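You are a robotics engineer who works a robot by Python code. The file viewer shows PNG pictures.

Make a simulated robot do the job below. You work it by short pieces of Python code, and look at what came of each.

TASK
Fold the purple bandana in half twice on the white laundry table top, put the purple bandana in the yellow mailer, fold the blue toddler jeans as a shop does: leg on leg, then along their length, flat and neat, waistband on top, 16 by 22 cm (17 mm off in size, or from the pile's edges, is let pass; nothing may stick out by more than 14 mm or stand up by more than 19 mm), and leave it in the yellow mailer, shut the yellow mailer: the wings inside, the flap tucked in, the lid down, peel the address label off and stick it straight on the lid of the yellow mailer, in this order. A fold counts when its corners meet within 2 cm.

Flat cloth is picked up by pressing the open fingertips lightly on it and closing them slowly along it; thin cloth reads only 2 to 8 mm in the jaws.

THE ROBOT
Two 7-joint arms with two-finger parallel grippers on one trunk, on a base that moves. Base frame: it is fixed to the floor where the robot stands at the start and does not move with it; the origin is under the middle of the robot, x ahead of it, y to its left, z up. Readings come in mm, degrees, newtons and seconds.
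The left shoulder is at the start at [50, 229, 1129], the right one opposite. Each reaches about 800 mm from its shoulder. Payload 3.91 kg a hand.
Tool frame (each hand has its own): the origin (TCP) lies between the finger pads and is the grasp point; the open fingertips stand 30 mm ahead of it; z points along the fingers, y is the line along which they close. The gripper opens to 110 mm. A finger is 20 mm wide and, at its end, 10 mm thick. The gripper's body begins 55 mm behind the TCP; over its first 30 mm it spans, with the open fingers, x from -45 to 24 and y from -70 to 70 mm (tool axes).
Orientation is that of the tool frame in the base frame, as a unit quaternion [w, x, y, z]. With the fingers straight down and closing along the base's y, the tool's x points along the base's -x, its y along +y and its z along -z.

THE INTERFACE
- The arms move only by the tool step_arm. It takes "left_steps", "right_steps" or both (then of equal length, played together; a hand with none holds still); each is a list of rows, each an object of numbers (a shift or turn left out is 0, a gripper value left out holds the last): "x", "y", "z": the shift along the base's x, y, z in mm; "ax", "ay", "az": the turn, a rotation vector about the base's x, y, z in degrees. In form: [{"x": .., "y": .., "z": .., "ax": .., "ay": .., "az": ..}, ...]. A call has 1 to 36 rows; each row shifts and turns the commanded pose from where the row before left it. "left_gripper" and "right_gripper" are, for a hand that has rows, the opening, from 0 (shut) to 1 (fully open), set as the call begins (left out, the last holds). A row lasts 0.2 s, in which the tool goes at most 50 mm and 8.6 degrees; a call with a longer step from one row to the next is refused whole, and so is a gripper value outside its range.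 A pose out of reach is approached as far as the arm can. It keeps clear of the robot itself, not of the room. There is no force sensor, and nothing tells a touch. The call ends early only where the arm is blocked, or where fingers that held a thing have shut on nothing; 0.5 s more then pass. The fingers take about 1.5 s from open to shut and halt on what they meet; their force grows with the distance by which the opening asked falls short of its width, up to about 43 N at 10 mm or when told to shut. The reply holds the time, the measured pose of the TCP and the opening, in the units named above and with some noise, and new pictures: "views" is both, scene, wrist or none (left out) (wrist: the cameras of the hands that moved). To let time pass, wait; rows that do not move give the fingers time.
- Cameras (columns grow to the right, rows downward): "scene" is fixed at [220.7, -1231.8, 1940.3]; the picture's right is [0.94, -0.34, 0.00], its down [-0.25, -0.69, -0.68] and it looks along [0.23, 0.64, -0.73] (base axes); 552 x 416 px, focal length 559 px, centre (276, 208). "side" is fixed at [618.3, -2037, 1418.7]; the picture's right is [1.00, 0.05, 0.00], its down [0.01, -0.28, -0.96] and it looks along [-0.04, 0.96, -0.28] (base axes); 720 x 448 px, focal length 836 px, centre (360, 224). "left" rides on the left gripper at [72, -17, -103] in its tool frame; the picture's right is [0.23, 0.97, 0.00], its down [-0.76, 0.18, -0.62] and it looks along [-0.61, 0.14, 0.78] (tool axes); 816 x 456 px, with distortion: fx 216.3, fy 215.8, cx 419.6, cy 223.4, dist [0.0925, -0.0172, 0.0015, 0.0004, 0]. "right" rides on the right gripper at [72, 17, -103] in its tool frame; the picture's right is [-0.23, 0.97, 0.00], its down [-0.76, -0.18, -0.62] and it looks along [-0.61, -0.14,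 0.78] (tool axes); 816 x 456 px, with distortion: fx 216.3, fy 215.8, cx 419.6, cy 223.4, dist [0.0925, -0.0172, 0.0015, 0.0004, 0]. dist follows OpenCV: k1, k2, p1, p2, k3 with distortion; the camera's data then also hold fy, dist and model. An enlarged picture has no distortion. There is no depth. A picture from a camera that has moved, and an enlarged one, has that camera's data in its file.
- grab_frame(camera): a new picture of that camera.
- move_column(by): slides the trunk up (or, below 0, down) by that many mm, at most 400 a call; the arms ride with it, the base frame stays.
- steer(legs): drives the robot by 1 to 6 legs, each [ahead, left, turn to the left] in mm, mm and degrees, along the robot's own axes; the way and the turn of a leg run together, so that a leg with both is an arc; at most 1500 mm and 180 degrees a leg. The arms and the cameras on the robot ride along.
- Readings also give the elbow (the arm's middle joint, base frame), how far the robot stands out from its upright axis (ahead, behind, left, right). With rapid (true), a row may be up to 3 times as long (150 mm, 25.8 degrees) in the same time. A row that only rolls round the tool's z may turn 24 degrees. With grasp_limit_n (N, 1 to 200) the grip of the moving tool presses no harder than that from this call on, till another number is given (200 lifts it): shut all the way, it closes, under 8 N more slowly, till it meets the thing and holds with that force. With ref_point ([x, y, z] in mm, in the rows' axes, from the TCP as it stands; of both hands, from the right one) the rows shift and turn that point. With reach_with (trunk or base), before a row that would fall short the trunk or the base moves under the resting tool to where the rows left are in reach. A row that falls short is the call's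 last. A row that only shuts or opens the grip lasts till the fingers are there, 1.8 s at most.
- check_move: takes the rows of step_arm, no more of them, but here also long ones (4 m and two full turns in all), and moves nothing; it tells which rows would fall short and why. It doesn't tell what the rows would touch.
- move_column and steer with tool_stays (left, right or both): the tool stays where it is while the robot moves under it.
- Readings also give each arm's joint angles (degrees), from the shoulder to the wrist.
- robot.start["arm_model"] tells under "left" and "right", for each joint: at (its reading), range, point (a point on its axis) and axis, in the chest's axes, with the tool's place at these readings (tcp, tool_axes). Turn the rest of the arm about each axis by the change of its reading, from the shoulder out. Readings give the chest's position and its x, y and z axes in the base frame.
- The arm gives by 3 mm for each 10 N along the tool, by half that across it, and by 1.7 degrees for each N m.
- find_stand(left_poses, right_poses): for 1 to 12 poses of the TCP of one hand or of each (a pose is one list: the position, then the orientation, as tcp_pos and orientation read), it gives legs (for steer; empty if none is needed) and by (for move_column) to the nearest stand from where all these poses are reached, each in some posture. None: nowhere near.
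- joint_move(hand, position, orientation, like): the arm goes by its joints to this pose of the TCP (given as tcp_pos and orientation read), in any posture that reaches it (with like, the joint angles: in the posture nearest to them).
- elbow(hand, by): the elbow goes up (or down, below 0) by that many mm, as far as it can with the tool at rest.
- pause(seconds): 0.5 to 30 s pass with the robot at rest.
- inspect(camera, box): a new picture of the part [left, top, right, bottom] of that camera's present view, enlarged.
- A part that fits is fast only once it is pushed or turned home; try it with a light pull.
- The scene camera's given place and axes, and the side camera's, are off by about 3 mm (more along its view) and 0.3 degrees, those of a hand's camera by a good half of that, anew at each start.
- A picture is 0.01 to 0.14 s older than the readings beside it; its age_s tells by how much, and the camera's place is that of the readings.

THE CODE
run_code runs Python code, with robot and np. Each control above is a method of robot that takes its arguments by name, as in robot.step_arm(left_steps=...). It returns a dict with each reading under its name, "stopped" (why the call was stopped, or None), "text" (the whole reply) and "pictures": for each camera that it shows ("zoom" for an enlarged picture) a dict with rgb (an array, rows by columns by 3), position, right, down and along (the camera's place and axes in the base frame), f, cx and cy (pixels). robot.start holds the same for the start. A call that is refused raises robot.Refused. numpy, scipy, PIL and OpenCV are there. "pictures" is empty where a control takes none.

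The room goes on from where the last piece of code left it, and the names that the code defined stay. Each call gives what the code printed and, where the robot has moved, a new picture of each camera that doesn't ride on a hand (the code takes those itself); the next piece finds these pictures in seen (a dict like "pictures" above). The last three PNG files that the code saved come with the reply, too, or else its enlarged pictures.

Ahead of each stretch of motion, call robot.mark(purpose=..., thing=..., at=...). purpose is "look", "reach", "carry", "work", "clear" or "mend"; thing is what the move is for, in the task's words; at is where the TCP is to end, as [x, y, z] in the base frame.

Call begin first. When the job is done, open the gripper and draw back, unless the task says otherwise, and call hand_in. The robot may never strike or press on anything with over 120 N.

Request:
begin()

```text
The code runs in /workdir/runs/start0.
time: 0.0
left_tcp_pos: [412.0, -49.1, 1022.8]
left_orientation: [-0.003, -0.003, 1.0, 0.002]
left_finger_gap: 110.2
left_joint angles: [114.2, 5.3, -103.1, 88.4, -65.0, 81.1, -101.5]
left_elbow: [335.1, 238.1, 1252.2]
right_tcp_pos: [277.0, -358.2, 1070.7]
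right_orientation: [0.0, 0.002, 1.0, -0.002]
right_finger_gap: 110.2
right_joint angles: [44.4, 88.0, -13.4, 130.4, -69.9, 114.3, -134.1]
right_elbow: [75.0, -539.0, 1132.0]
trunk travel left (down, up): [-349.0, 154.0]
robot x, y, heading: [-1.0, -0.6, 0.1]
stands out: [460.0, 300.0, 300.0, 600.0]
chest position: [-0.0, 0.0, 1129.1]
chest axes: [[1.0, 0.0, 0.0], [0.0, 1.0, 0.0], [0.0, 0.0, 1.0]]
at 0 s; pictures: scene, side
```

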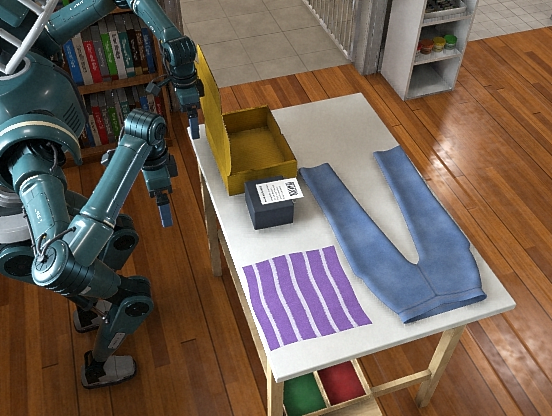

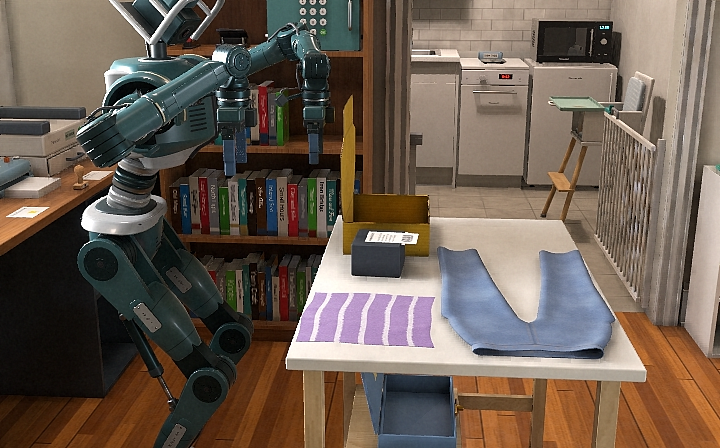

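```python
import numpy as np, cv2
from PIL import Image
print(robot.start.keys())
print(robot.start['text'][:3000])
print(robot.start['arm_model'])
def save(p,name,scale=1):
    im=Image.fromarray(np.asarray(p['rgb']).astype(np.uint8))
    if scale!=1: im=im.resize((int(im.width*scale),int(im.height*scale)),Image.LANCZOS)
    im.save(name)
r=robot.grab_frame(camera='left'); L0=r['pictures']['left']; save(L0,'l0.png',1.5)
r=robot.grab_frame(camera='right'); R0=r['pictures']['right']; save(R0,'r0.png',1.5)
r=robot.inspect(camera='scene',box=[180,30,340,240]); Z=r['pictures']['zoom']; save(Z,'z0.png')
print({k:(v if k!='rgb' else v.shape) for k,v in Z.items()})
print({k:(v if k!='rgb' else v.shape) for k,v in L0.items()})
```

```text
dict_keys(['stopped', 'text', 'time', 'left_tcp_pos', 'left_orientation', 'left_finger_gap', 'left_joint angles', 'left_elbow', 'right_tcp_pos', 'right_orientation', 'right_finger_gap', 'right_joint angles', 'right_elbow', 'trunk travel left (down, up)', 'robot x, y, heading', 'stands out', 'chest position', 'chest axes', 'pictures', 'arm_model'])
time: 0.0
left_tcp_pos: [412.0, -49.1, 1022.8]
left_orientation: [-0.003, -0.003, 1.0, 0.002]
left_finger_gap: 110.2
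left_joint angles: [114.2, 5.3, -103.1, 88.4, -65.0, 81.1, -101.5]
left_elbow: [335.1, 238.1, 1252.2]
right_tcp_pos: [277.0, -358.2, 1070.7]
right_orientation: [0.0, 0.002, 1.0, -0.002]
right_finger_gap: 110.2
right_joint angles: [44.4, 88.0, -13.4, 130.4, -69.9, 114.3, -134.1]
right_elbow: [75.0, -539.0, 1132.0]
trunk travel left (down, up): [-349.0, 154.0]
robot x, y, heading: [-1.0, -0.6, 0.1]
stands out: [460.0, 300.0, 300.0, 600.0]
chest position: [-0.0, 0.0, 1129.1]
chest axes: [[1.0, 0.0, 0.0], [0.0, 1.0, 0.0], [0.0, 0.0, 1.0]]
{'left': {'at': [114.2, 5.25, -103.14, 88.38, -64.97, 81.06, -101.48], 'range': [[-66.0, 170.0], [-23.0, 147.0], [-147.0, 147.0], [2.0, 144.0], [-164.0, 164.0], [-115.0, 115.0], [-172.0, 172.0]], 'point': [[50.0, 164.6, 0.0], [50.0, 229.0, 0.0], [134.5, 237.5, 38.0], [335.1, 238.0, 123.1], [372.4, 147.6, 116.1], [413.2, -49.6, 83.6], [412.9, -49.5, 28.6]], 'axis': [[0.0, -1.0, 0.0], [-0.4099, 0.0, 0.9122], [-0.9083, -0.0916, -0.4081], [0.3801, 0.2264, -0.8968], [-0.2002, 0.9667, 0.1592], [0.979, 0.2036, -0.0054], [0.006, -0.0027, 1.0]], 'slides': [False, False, False, False, False, False, False], 'tcp': [412.0, -49.1, -106.4], 'tool_axes': [[-1.0, -0.0047, 0.006], [-0.0047, 1.0, 0.0027], [-0.006, 0.0027, -1.0]]}, 'right': {'at': [44.44, 88.01, -13.4, 130.42, -69.94, 114.3, -134.11], 'range': [[-66.0, 170.0], [-23.0, 147.0], [-147.0, 147.0], [2.0, 144.0], [-164.0, 164.0], [-115.0, 115.0], [-172.0, 172.0]], 'point': [[50.0, -164.6, 0.0], [50.0, -229.0, 0.0], [52.3, -321.9, -2.3], [74.7, -538.7, 2.6], [147.2, -491.0, 48.2], [277.1, -357.5, 131.6], [277.1, -357.7, 76.6]], 'axis': [[0.0, -1.0, 0.0], [-0.714, 0.0, -0.7001], [0.0243, -0.9994, -0.0248], [-0.5152, -0.0337, 0.8564], [0.6365, 0.6542, 0.4087], [-0.7159, 0.6982, -0.0027], [-0.0003, -0.0042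, -1.0]], 'slides': [False, False, False, False, False, False, False], 'tcp': [277.0, -358.3, -58.4], 'tool_axes': [[-1.0, 0.003, 0.0003], [0.003, 1.0, -0.0042], [-0.0003, -0.0042, -1.0]]}}
{'position': array([  220.7, -1231.8,  1940.3]), 'right': array([ 0.942 , -0.3355,  0.    ]), 'down': array([-0.2459, -0.6906, -0.6801]), 'along': array([ 0.2282,  0.6407, -0.7331]), 'f': 1108.0, 'cx': 307.7, 'cy': 352.6, 'age_s': 0.101, 'rgb': (416, 552, 3)}
{'position': array([ 339.6,  -66.4, 1126.4]), 'right': array([-0.2316,  0.9728,  0.005 ]), 'down': array([0.764 , 0.1787, 0.62  ]), 'along': array([ 0.6022,  0.1474, -0.7846]), 'f': 216.3, 'cx': 419.6, 'cy': 223.4, 'fy': 215.8, 'dist': array([ 0.0925, -0.0172,  0.0015,  0.0004,  0.    ]), 'model': 'radial', 'age_s': 0.09, 'rgb': (456, 816, 3)}
at 0 s; pictures: l0.png, r0.png, z0.png
```

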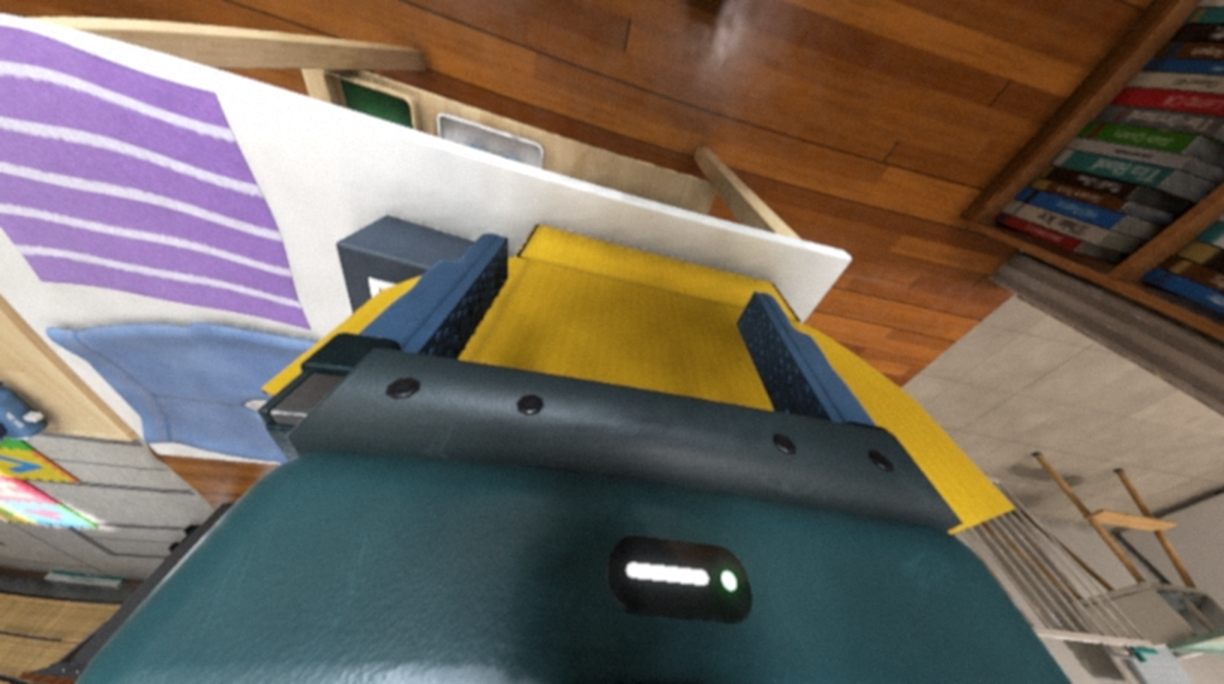

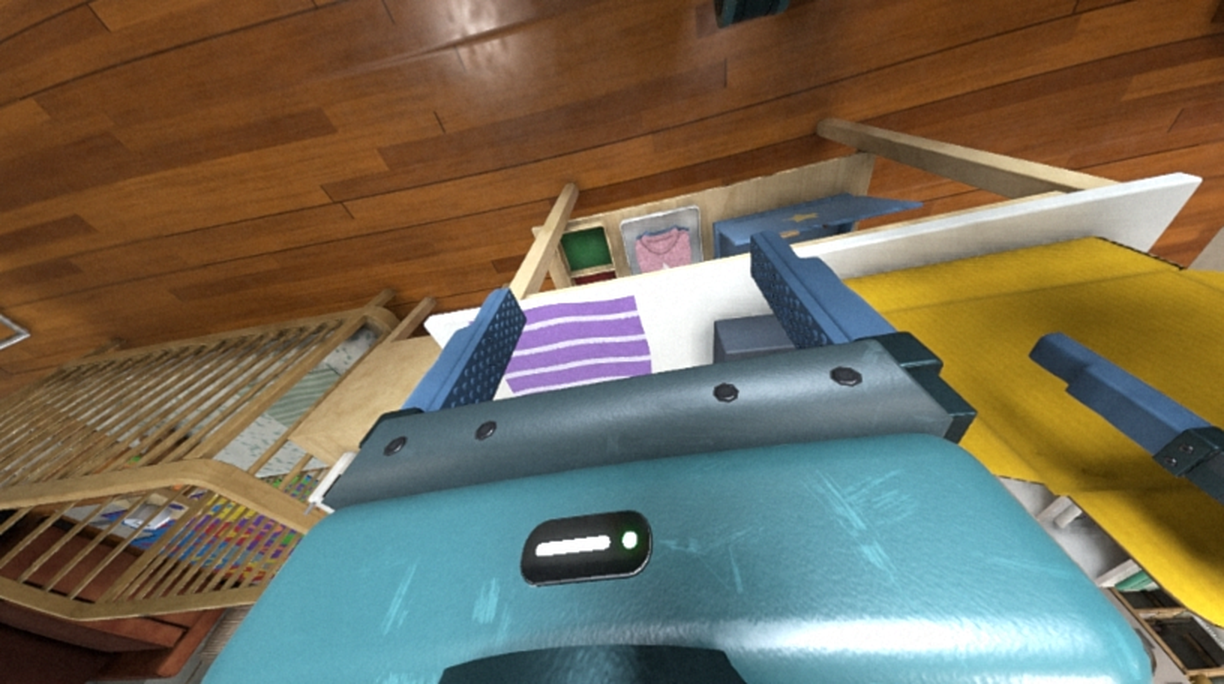

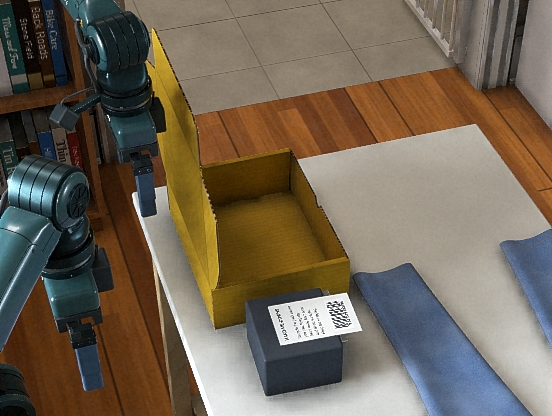

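```python
def zoom(cam,box,name=None,scale=2):
    r=robot.inspect(camera=cam,box=[int(b) for b in box]); Z=r['pictures']['zoom']
    if name: save(Z,name,scale)
    return Z
Za=zoom('scene',[185,35,325,205],'za.png')
Zb=zoom('side',[300,85,460,285],'zb.png')
Zc=zoom('scene',[210,140,320,240],'zc.png')
for z in (Za,Zb,Zc): print({k:(v if k!='rgb' else v.shape) for k,v in z.items()})
```

```text
{'position': array([  220.7, -1231.8,  1940.3]), 'right': array([ 0.942 , -0.3355,  0.    ]), 'down': array([-0.2459, -0.6906, -0.6801]), 'along': array([ 0.2282,  0.6407, -0.7331]), 'f': 1368.7, 'cx': 327.4, 'cy': 423.3, 'age_s': 0.101, 'rgb': (416, 552, 3)}
{'position': array([  618.3, -2037. ,  1418.7]), 'right': array([0.9989, 0.0461, 0.    ]), 'down': array([ 0.0131, -0.2832, -0.959 ]), 'along': array([-0.0442,  0.958 , -0.2835]), 'f': 1872.6, 'cx': 315.2, 'cy': 311.4, 'age_s': 0.079, 'rgb': (448, 720, 3)}
{'position': array([  220.7, -1231.8,  1940.3]), 'right': array([ 0.942 , -0.3355,  0.    ]), 'down': array([-0.2459, -0.6906, -0.6801]), 'along': array([ 0.2282,  0.6407, -0.7331]), 'f': 2326.8, 'cx': 321.8, 'cy': 282.9, 'age_s': 0.101, 'rgb': (416, 552, 3)}
at 0 s; pictures: za.png, zb.png, zc.png
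```

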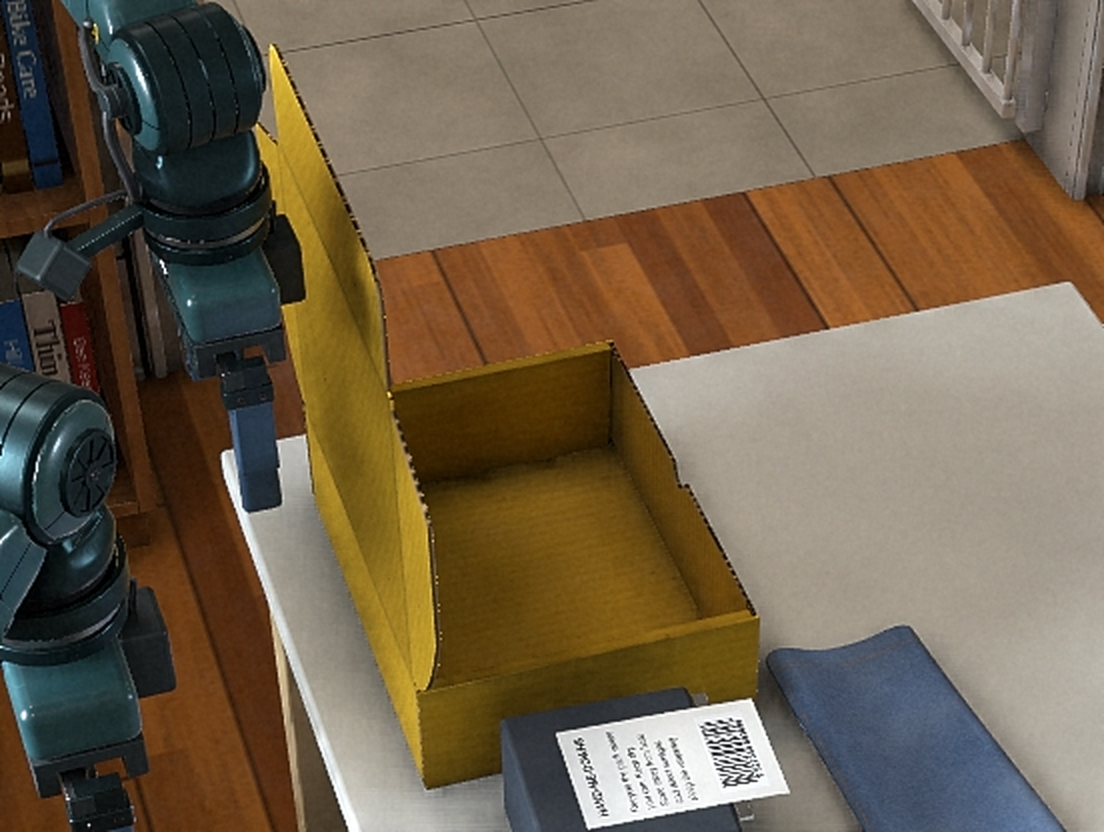

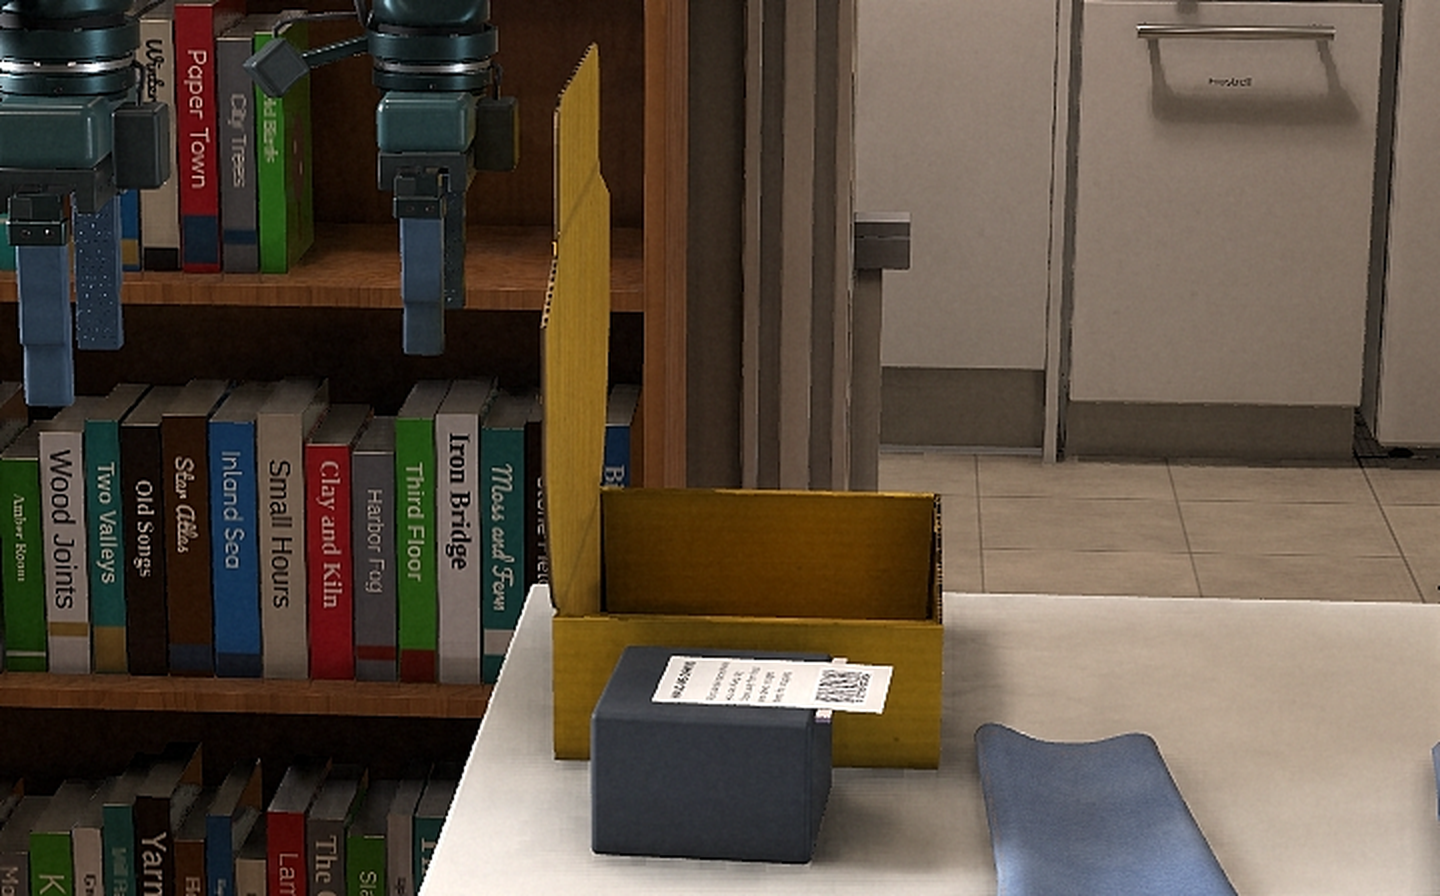

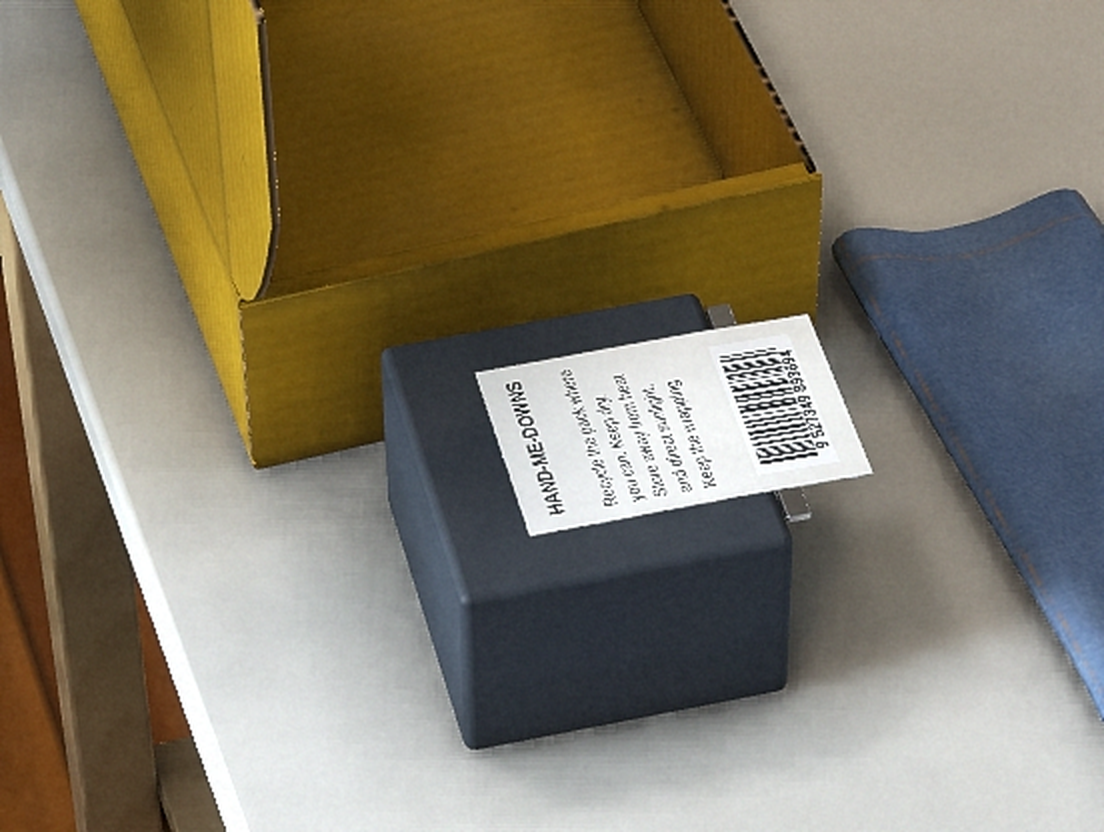

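```python
Zd=zoom('scene',[230,225,400,385],'zd.png')
Ze=zoom('side',[275,270,455,385],'ze.png')
Zf=zoom('scene',[285,130,525,340],'zf.png')
for z in (Zd,Ze,Zf): print({k:(v if k!='rgb' else v.shape) for k,v in z.items()})
```

```text
{'position': array([  220.7, -1231.8,  1940.3]), 'right': array([ 0.942 , -0.3355,  0.    ]), 'down': array([-0.2459, -0.6906, -0.6801]), 'along': array([ 0.2282,  0.6407, -0.7331]), 'f': 1454.3, 'cx': 174.6, 'cy': -44.2, 'age_s': 0.101, 'rgb': (416, 552, 3)}
{'position': array([  618.3, -2037. ,  1418.7]), 'right': array([0.9989, 0.0461, 0.    ]), 'down': array([ 0.0131, -0.2832, -0.959 ]), 'along': array([-0.0442,  0.958 , -0.2835]), 'f': 3256.7, 'cx': 340.5, 'cy': -179.2, 'age_s': 0.079, 'rgb': (448, 720, 3)}
{'position': array([  220.7, -1231.8,  1940.3]), 'right': array([ 0.942 , -0.3355,  0.    ]), 'down': array([-0.2459, -0.6906, -0.6801]), 'along': array([ 0.2282,  0.6407, -0.7331]), 'f': 1108.0, 'cx': 20.5, 'cy': 154.5, 'age_s': 0.101, 'rgb': (416, 552, 3)}
at 0 s; pictures: zd.png, ze.png, zf.png
```

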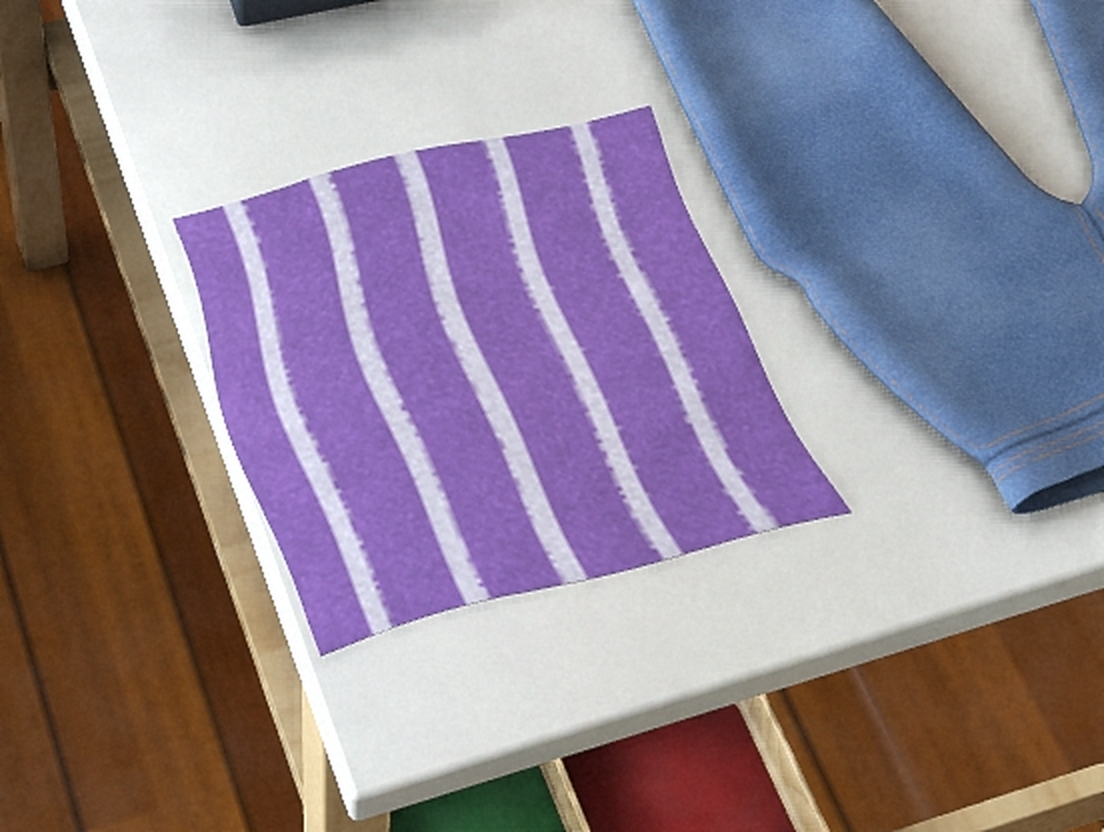

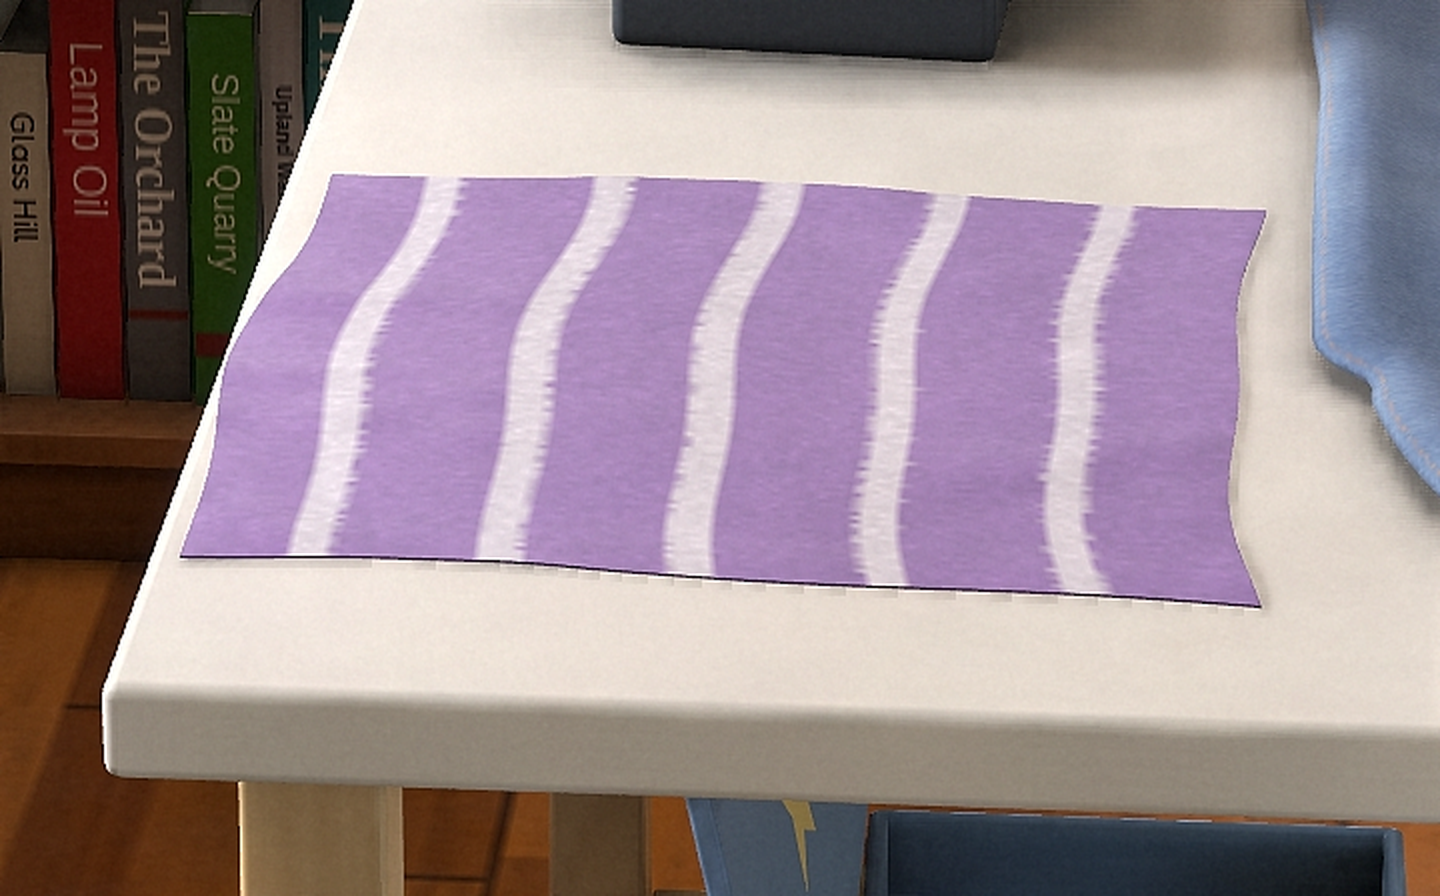

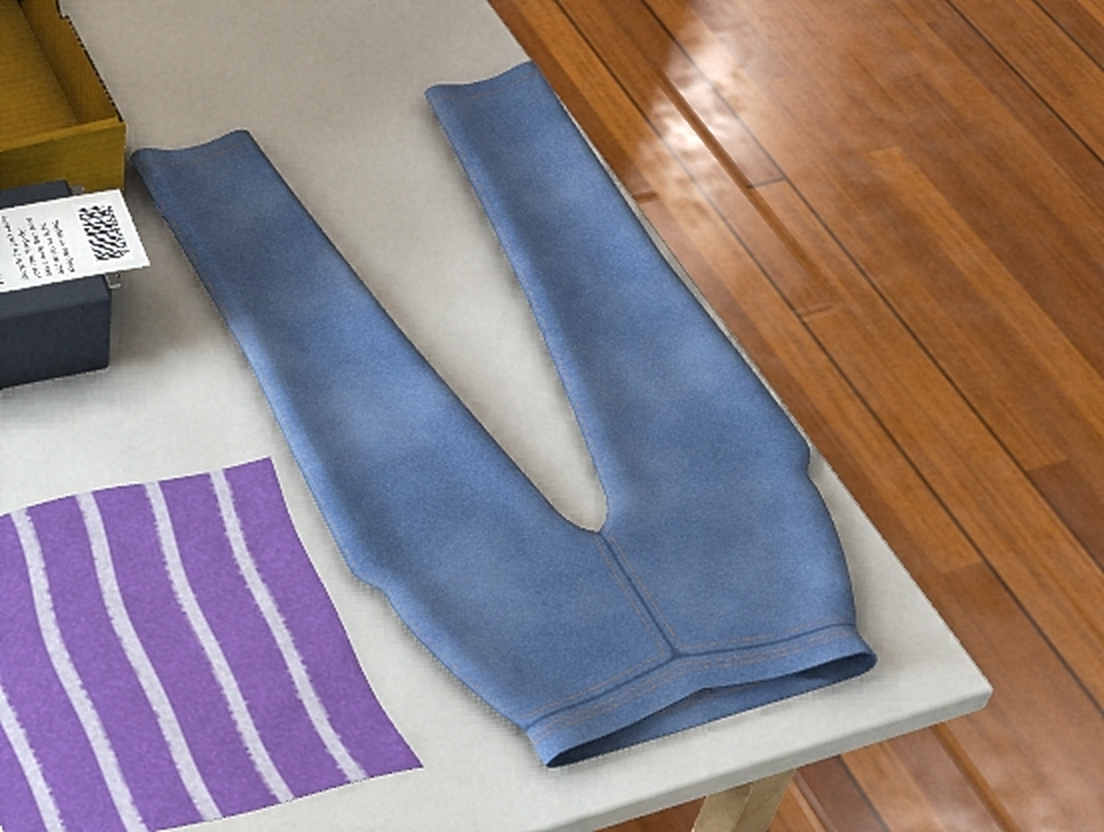

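```python
Zg=zoom('side',[425,235,655,385],'zg.png')
Zh=zoom('scene',[380,240,520,335],'zh.png')
Zi=zoom('side',[455,300,635,375],'zi.png')
for z in (Zg,Zh,Zi): print({k:(v if k!='rgb' else v.shape) for k,v in z.items()})
```

```text
{'position': array([  618.3, -2037. ,  1418.7]), 'right': array([0.9989, 0.0461, 0.    ]), 'down': array([ 0.0131, -0.2832, -0.959 ]), 'along': array([-0.0442,  0.958 , -0.2835]), 'f': 2496.8, 'cx': -177.6, 'cy': -32.9, 'age_s': 0.079, 'rgb': (448, 720, 3)}
{'position': array([  220.7, -1231.8,  1940.3]), 'right': array([ 0.942 , -0.3355,  0.    ]), 'down': array([-0.2459, -0.6906, -0.6801]), 'along': array([ 0.2282,  0.6407, -0.7331]), 'f': 2205.4, 'cx': -410.1, 'cy': -105.5, 'age_s': 0.101, 'rgb': (416, 552, 3)}
{'position': array([  618.3, -2037. ,  1418.7]), 'right': array([0.9989, 0.0461, 0.    ]), 'down': array([ 0.0131, -0.2832, -0.959 ]), 'along': array([-0.0442,  0.958 , -0.2835]), 'f': 3343.9, 'cx': -380.0, 'cy': -230.0, 'age_s': 0.079, 'rgb': (448, 720, 3)}
at 0 s; pictures: zg.png, zh.png, zi.png
```

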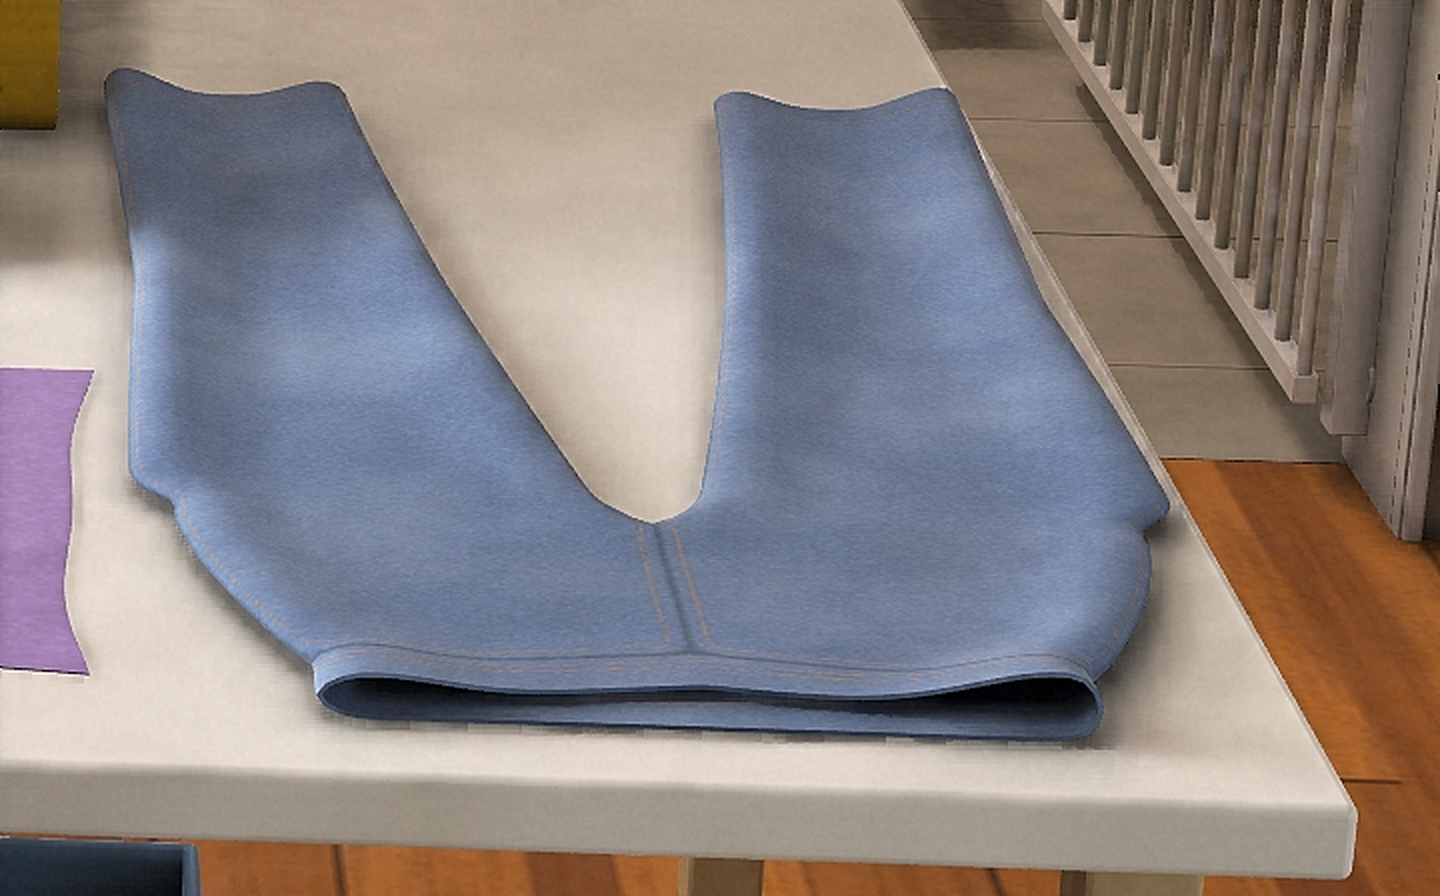

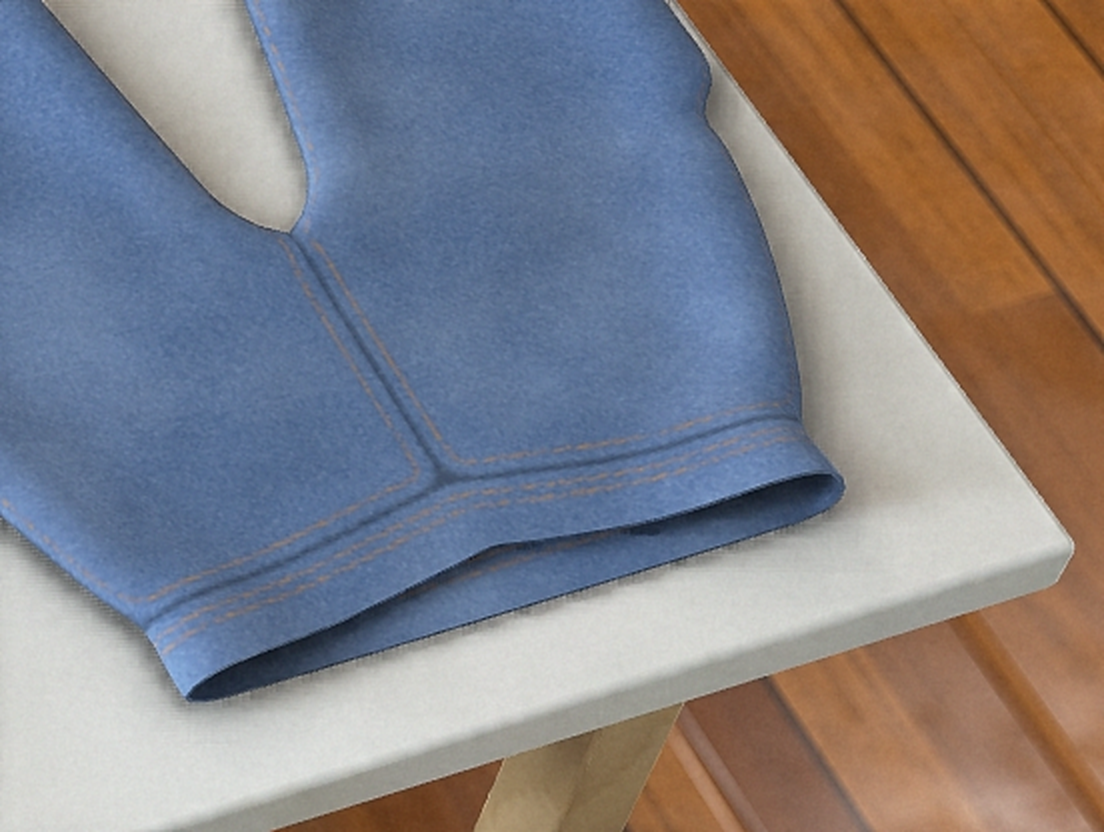

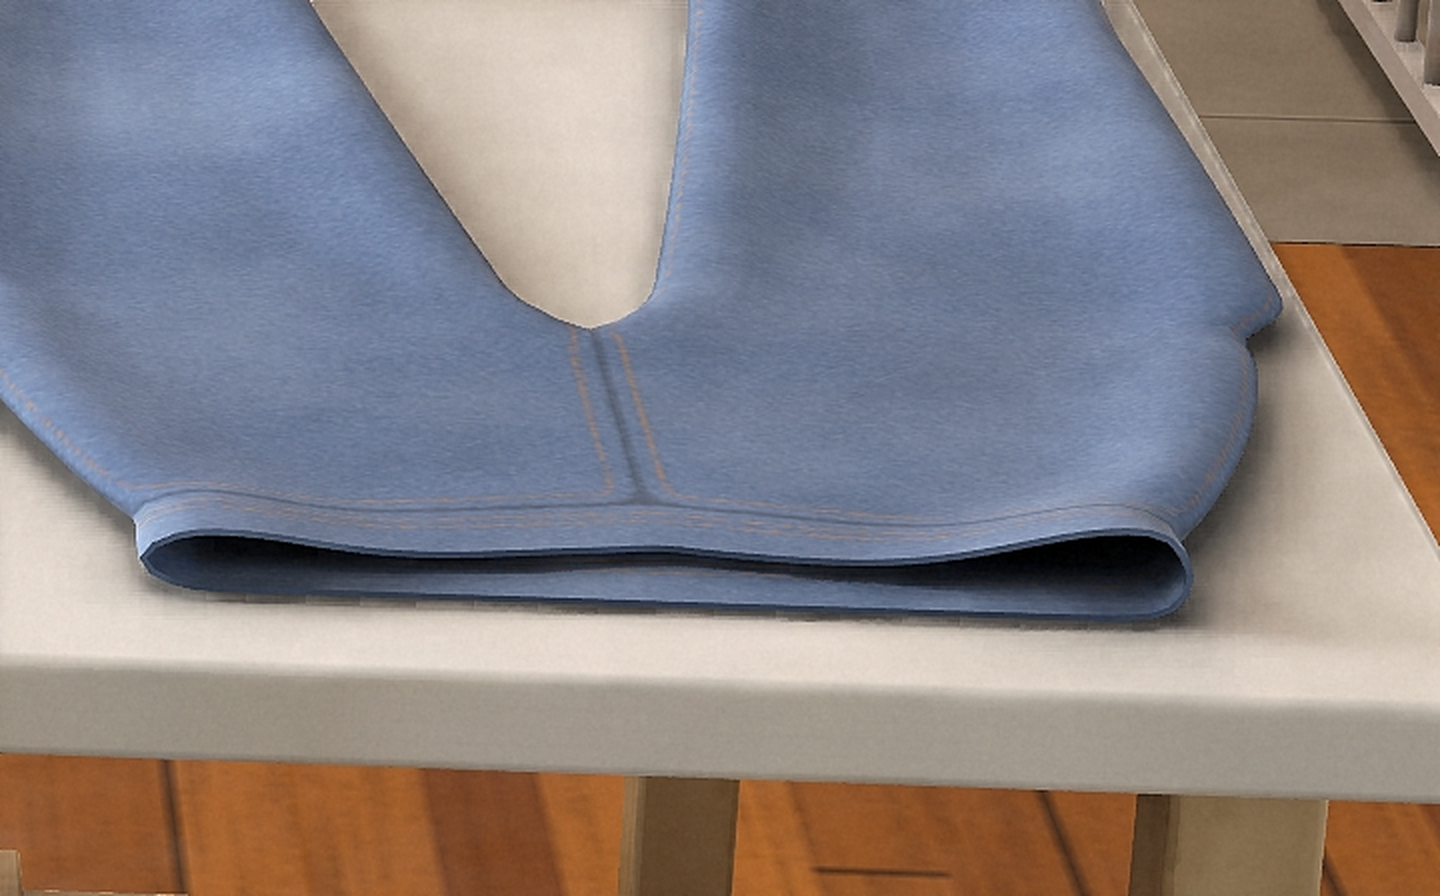

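```python
def ray(p,u,v,s=1):
    u=u/s; v=v/s
    if 'dist' in p and p.get('dist') is not None:
        K=np.array([[p['f'],0,p['cx']],[0,p['fy'],p['cy']],[0,0,1.]])
        x,y=cv2.undistortPointsIter(np.array([[[u,v]]],float),K,np.array(p['dist'],float),None,None,(3,100,1e-9))[0,0]
    else:
        x=(u-p['cx'])/p['f']; y=(v-p['cy'])/p['f']
    d=np.array(p['along'])+x*np.array(p['right'])+y*np.array(p['down'])
    return np.array(p['position'],float), d/np.linalg.norm(d)
def tri(*rays):
    A=np.zeros((3,3)); b=np.zeros(3)
    for o,d in rays:
        M=np.eye(3)-np.outer(d,d); A+=M; b+=M@o
    X=np.linalg.solve(A,b)
    return X.round(1), [round(float(np.linalg.norm(np.cross(X-o,d))),1) for o,d in rays]
def onz(p,u,v,z,s=1):
    o,d=ray(p,u,v,s); return (o+d*(z-o[2])/d[2]).round(1)
def onplane(p,u,v,P,n,s=1):
    o,d=ray(p,u,v,s); n=np.array(n,float); return (o+d*((np.array(P)-o)@n)/(d@n)).round(1)
def proj(p,X):
    X=np.atleast_2d(np.array(X,float))-np.array(p['position'])
    z=X@np.array(p['along']); x=X@np.array(p['right'])/z; y=X@np.array(p['down'])/z
    if 'dist' in p and p.get('dist') is not None:
        k1,k2,p1,p2,k3=p['dist']; r2=x*x+y*y; k=1+k1*r2+k2*r2*r2
        x,y=x*k+2*p1*x*y+p2*(r2+2*x*x), y*k+p1*(r2+2*y*y)+2*p2*x*y
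        return np.c_[p['f']*x+p['cx'],p['fy']*y+p['cy']]
    return np.c_[p['f']*x+p['cx'],p['f']*y+p['cy']]
print('bandana')
for a,b in [((174,219),(331,175)),((651,106),(1267,211)),((851,513),(1262,607)),((320,656),(180,557))]:
    print(tri(ray(Zd,*a,2),ray(Ze,*b,2)))
print('table'); 
print(tri(ray(Zd,352,797,2),ray(Ze,107,688,2)))
print(tri(ray(Zh,1072,540,2),ray(Zg,1354,803,2)))
print(tri(ray(Za,224,452,2),ray(Zb,531,585,2)))
print('box')
for a,b in [((427,789),(555,759)),((420,692),(553,617)),((759,615),(943,624)),((612,342),(940,494)),((274,44),(596,43)),((389,396),(556,247))]:
    print(tri(ray(Za,*a,2),ray(Zb,*b,2)))
print('label')
for a,b in [((475,373),(670,656)),((807,314),(894,666)),((873,474),(882,713)),((529,536),(652,701)),((472,748),(593,853)),((787,686),(811,862))]:
    print(tri(ray(Zc,*a,2),ray(Zb,*b,2)))
print('jeans')
for a,b in [((133,153),(108,75)),((245,131),(340,85)),((427,90),(717,98)),((531,62),(948,90)),((598,532),(655,523)),((675,656),(692,652)),((548,765),(318,695)),((877,660),(1103,705)),((357,578),(131,474)),((808,455),(1168,510))]:
    print(tri(ray(Zf,*a,2),ray(Zg,*b,2)))
```

```text
bandana
(array([ 439. , -373.8,  770. ]), [7.0, 7.0])
(array([ 694.4, -385.8,  768. ]), [7.2, 7.2])
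(array([ 683.5, -639.4,  768.9]), [6.7, 6.7])
(array([ 428.1, -626.8,  771.1]), [6.7, 6.7])
table
(array([ 419.4, -693.2,  768.8]), [6.7, 6.7])
(array([1045. , -705.7,  766.4]), [6.5, 6.5])
(array([442.4, 241.5, 764.9]), [8.3, 8.3])
box
(array([ 481.3, -113.7,  768.5]), [8.0, 8.0])
(array([ 481.3, -114.9,  849.3]), [7.4, 7.4])
(array([ 689.6, -117.8,  848.4]), [7.9, 7.9])
(array([696.5, 167.3, 845.7]), [9.0, 9.0])
(array([ 489.8,  143. , 1120.5]), [8.9, 8.9])
(array([ 483. ,  -94.1, 1046.2]), [7.1, 7.1])
label
(array([ 545.9, -168.1,  844.4]), [7.6, 7.6])
(array([ 662.1, -177. ,  842.8]), [8.1, 8.1])
(array([ 655. , -254.9,  842.4]), [7.5, 7.5])
(array([ 539.4, -244.7,  843.9]), [7.8, 7.8])
(array([ 511.1, -263.6,  769.6]), [7.1, 7.1])
(array([ 620.2, -272.3,  769.2]), [7.9, 7.9])
jeans
(array([711.5, -82.4, 778.7]), [7.8, 7.8])
(array([805.1, -84.8, 775.8]), [9.0, 9.0])
(array([959.1, -88.3, 774.2]), [7.5, 7.5])
(array([1050.8,  -89.9,  778.9]), [8.5, 8.5])
(array([ 871.6, -518.1,  769.9]), [7.1, 7.1])
(array([ 867.7, -621.8,  771.7]), [6.9, 6.9])
(array([ 750.7, -667.8,  777.1]), [5.8, 5.8])
(array([ 980.3, -671.1,  779.6]), [6.5, 6.5])
(array([ 701.9, -503.8,  778.3]), [6.8, 6.8])
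(array([1037.5, -510.3,  773.6]), [8.1, 8.1])
at 0 s; pictures: none, as the robot has not moved
```

```python
S0=robot.start['pictures']['scene']; D0=robot.start['pictures']['side']
def ortho(p,z,x0,x1,y0,y1,res=2.0,grid=100):
    # image: up = +x, left = +y
    xs=np.arange(x1,x0,-res); ys=np.arange(y1,y0,-res)
    X,Y=np.meshgrid(xs,ys,indexing='ij')
    P=np.c_[X.ravel(),Y.ravel(),np.full(X.size,z)]
    uv=proj(p,P); dd=(P-np.array(p['position'])); zz=dd@np.array(p['along'])
    bad=(zz<0.38*np.linalg.norm(dd,axis=1))
    uv[bad]=-10
    im=cv2.remap(np.asarray(p['rgb']).astype(np.uint8),(uv[:,0]-0.5).reshape(X.shape).astype(np.float32),(uv[:,1]-0.5).reshape(X.shape).astype(np.float32),cv2.INTER_CUBIC)
    im=np.ascontiguousarray(im)
    if grid:
        ov=im.copy()
        for x in np.arange(np.ceil(x0/grid)*grid,x1,grid):
            r=int(round((x1-x)/res)); cv2.line(ov,(0,r),(im.shape[1],r),(255,255,0),1); cv2.putText(im,str(int(x)),(2,r-2),0,0.4,(255,0,0),1); cv2.putText(ov,str(int(x)),(2,r-2),0,0.4,(255,0,0),1)
        for y in np.arange(np.ceil(y0/grid)*grid,y1,grid):
            c=int(round((y1-y)/res)); cv2.line(ov,(c,0),(c,im.shape[0]),(255,255,0),1); cv2.putText(im,str(int(y)),(c+2,12),0,0.4,(255,0,0),1); cv2.putText(ov,str(int(y)),(c+2,12),0,0.4,(255,0,0),1)
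        im=cv2.addWeighted(im,0.7,ov,0.3,0)
    return im
Image.fromarray(ortho(S0,0,-600,2600,-1000,2000,3.5,250)).save('o1.png')
Image.fromarray(ortho(R0,0,-600,2600,-3000,500,3.5,250)).save('o2.png')
Z=zoom('right',[0,130,400,420],'z1.png',1.6)
```

```text
at 0 s; pictures: o1.png, o2.png, z1.png
```

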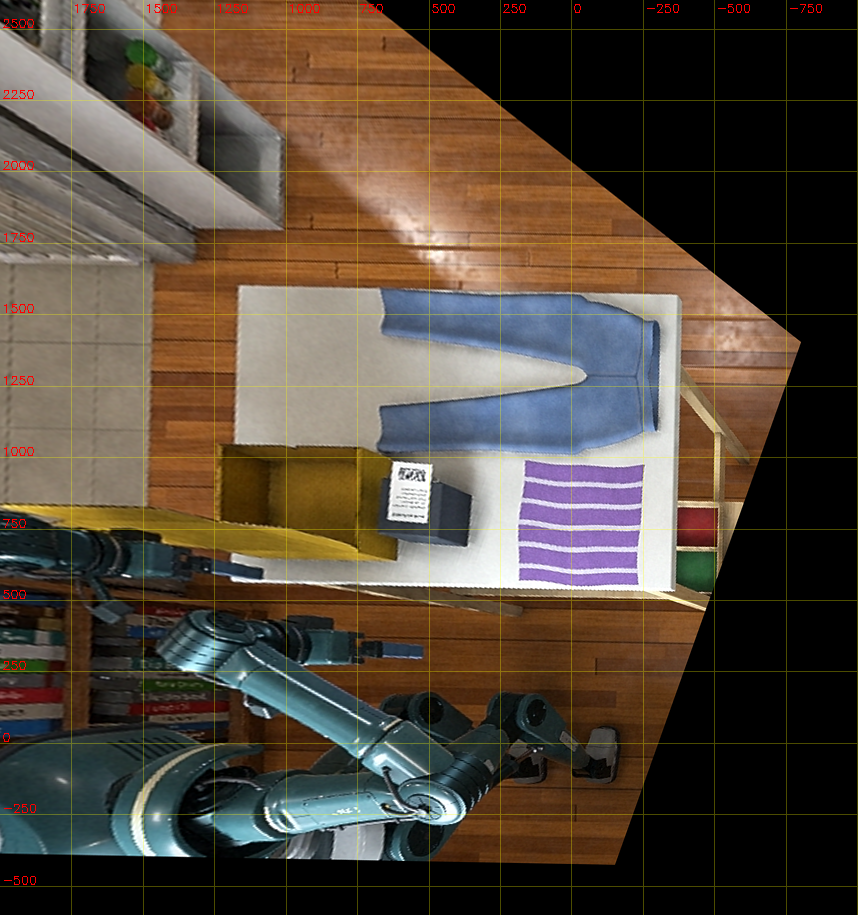

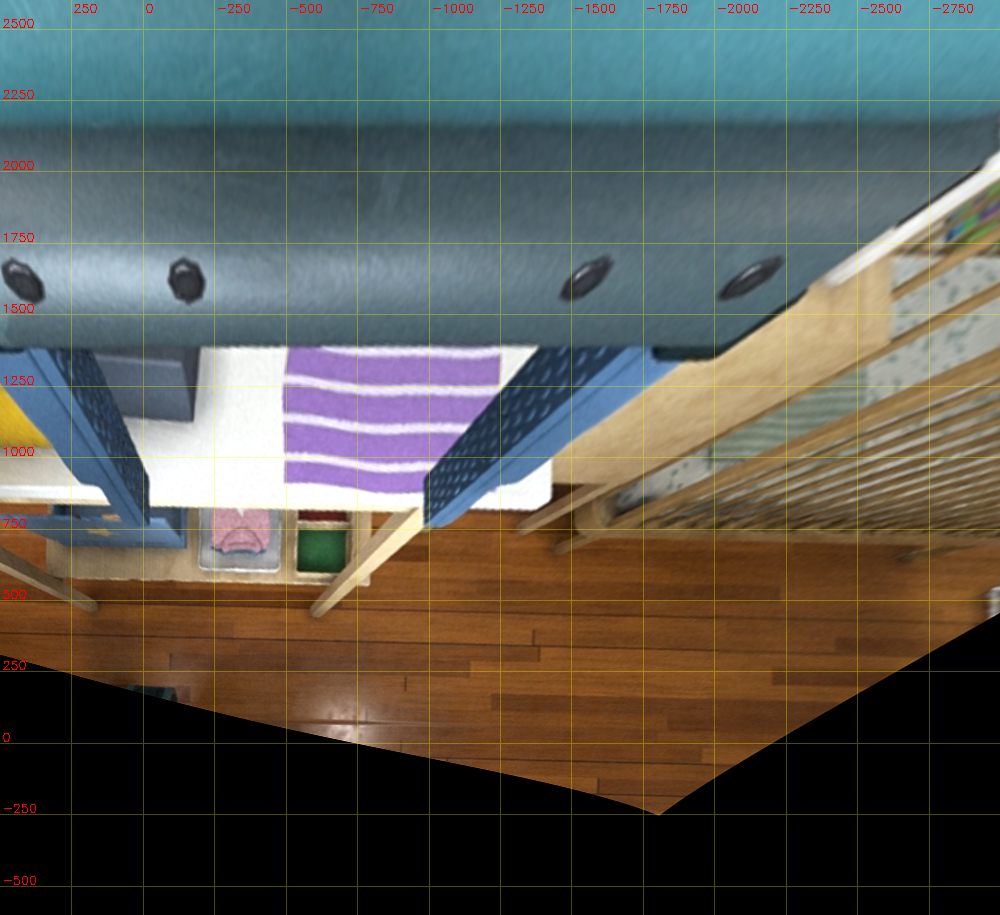

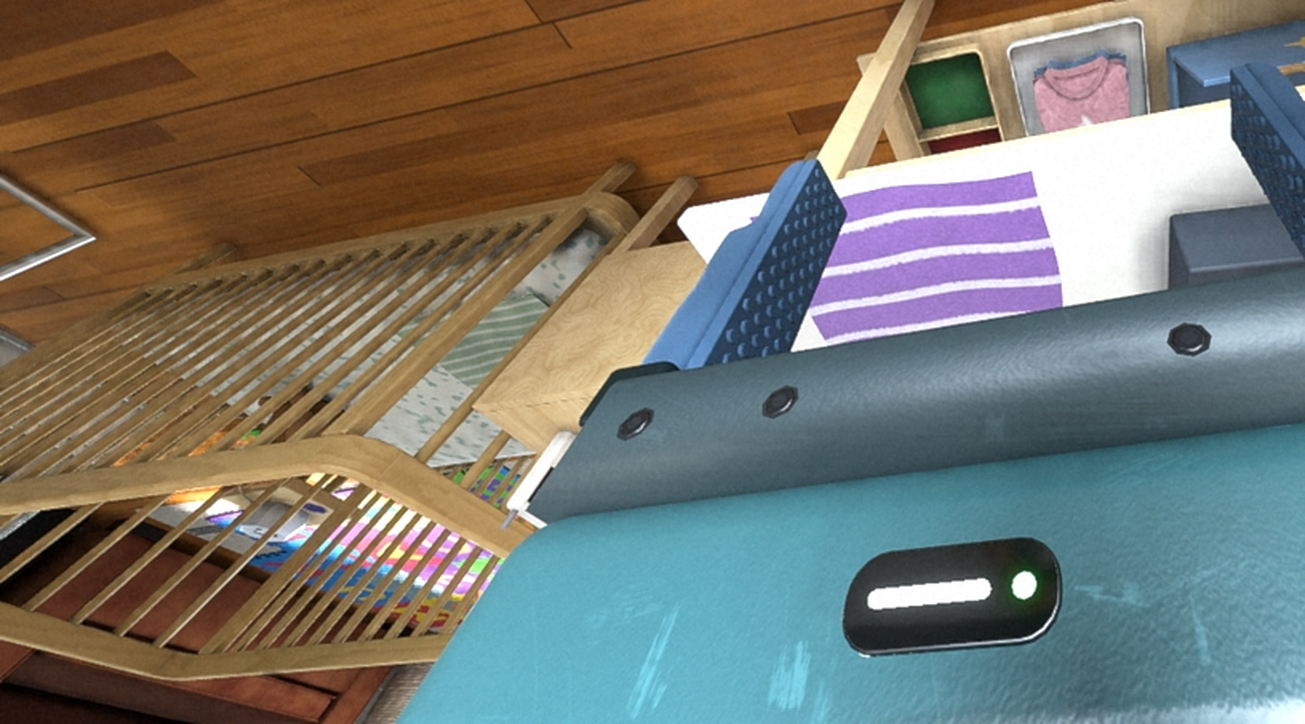

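```python
Image.fromarray(ortho(L0,0,-600,2600,-1500,2000,3.5,250)).save('o1.png')
Zr=zoom('side',[40,100,340,448],'z1.png',2)
Zs=zoom('scene',[100,0,500,200],'z2.png',2)
print(onz(L0,965,215,0,1.5), onz(L0,1003,275,0,1.5))
```

```text
[ 470.7 1088.3    0. ] [ 624.6 1393.8    0. ]
at 0 s; pictures: o1.png, z1.png, z2.png
```

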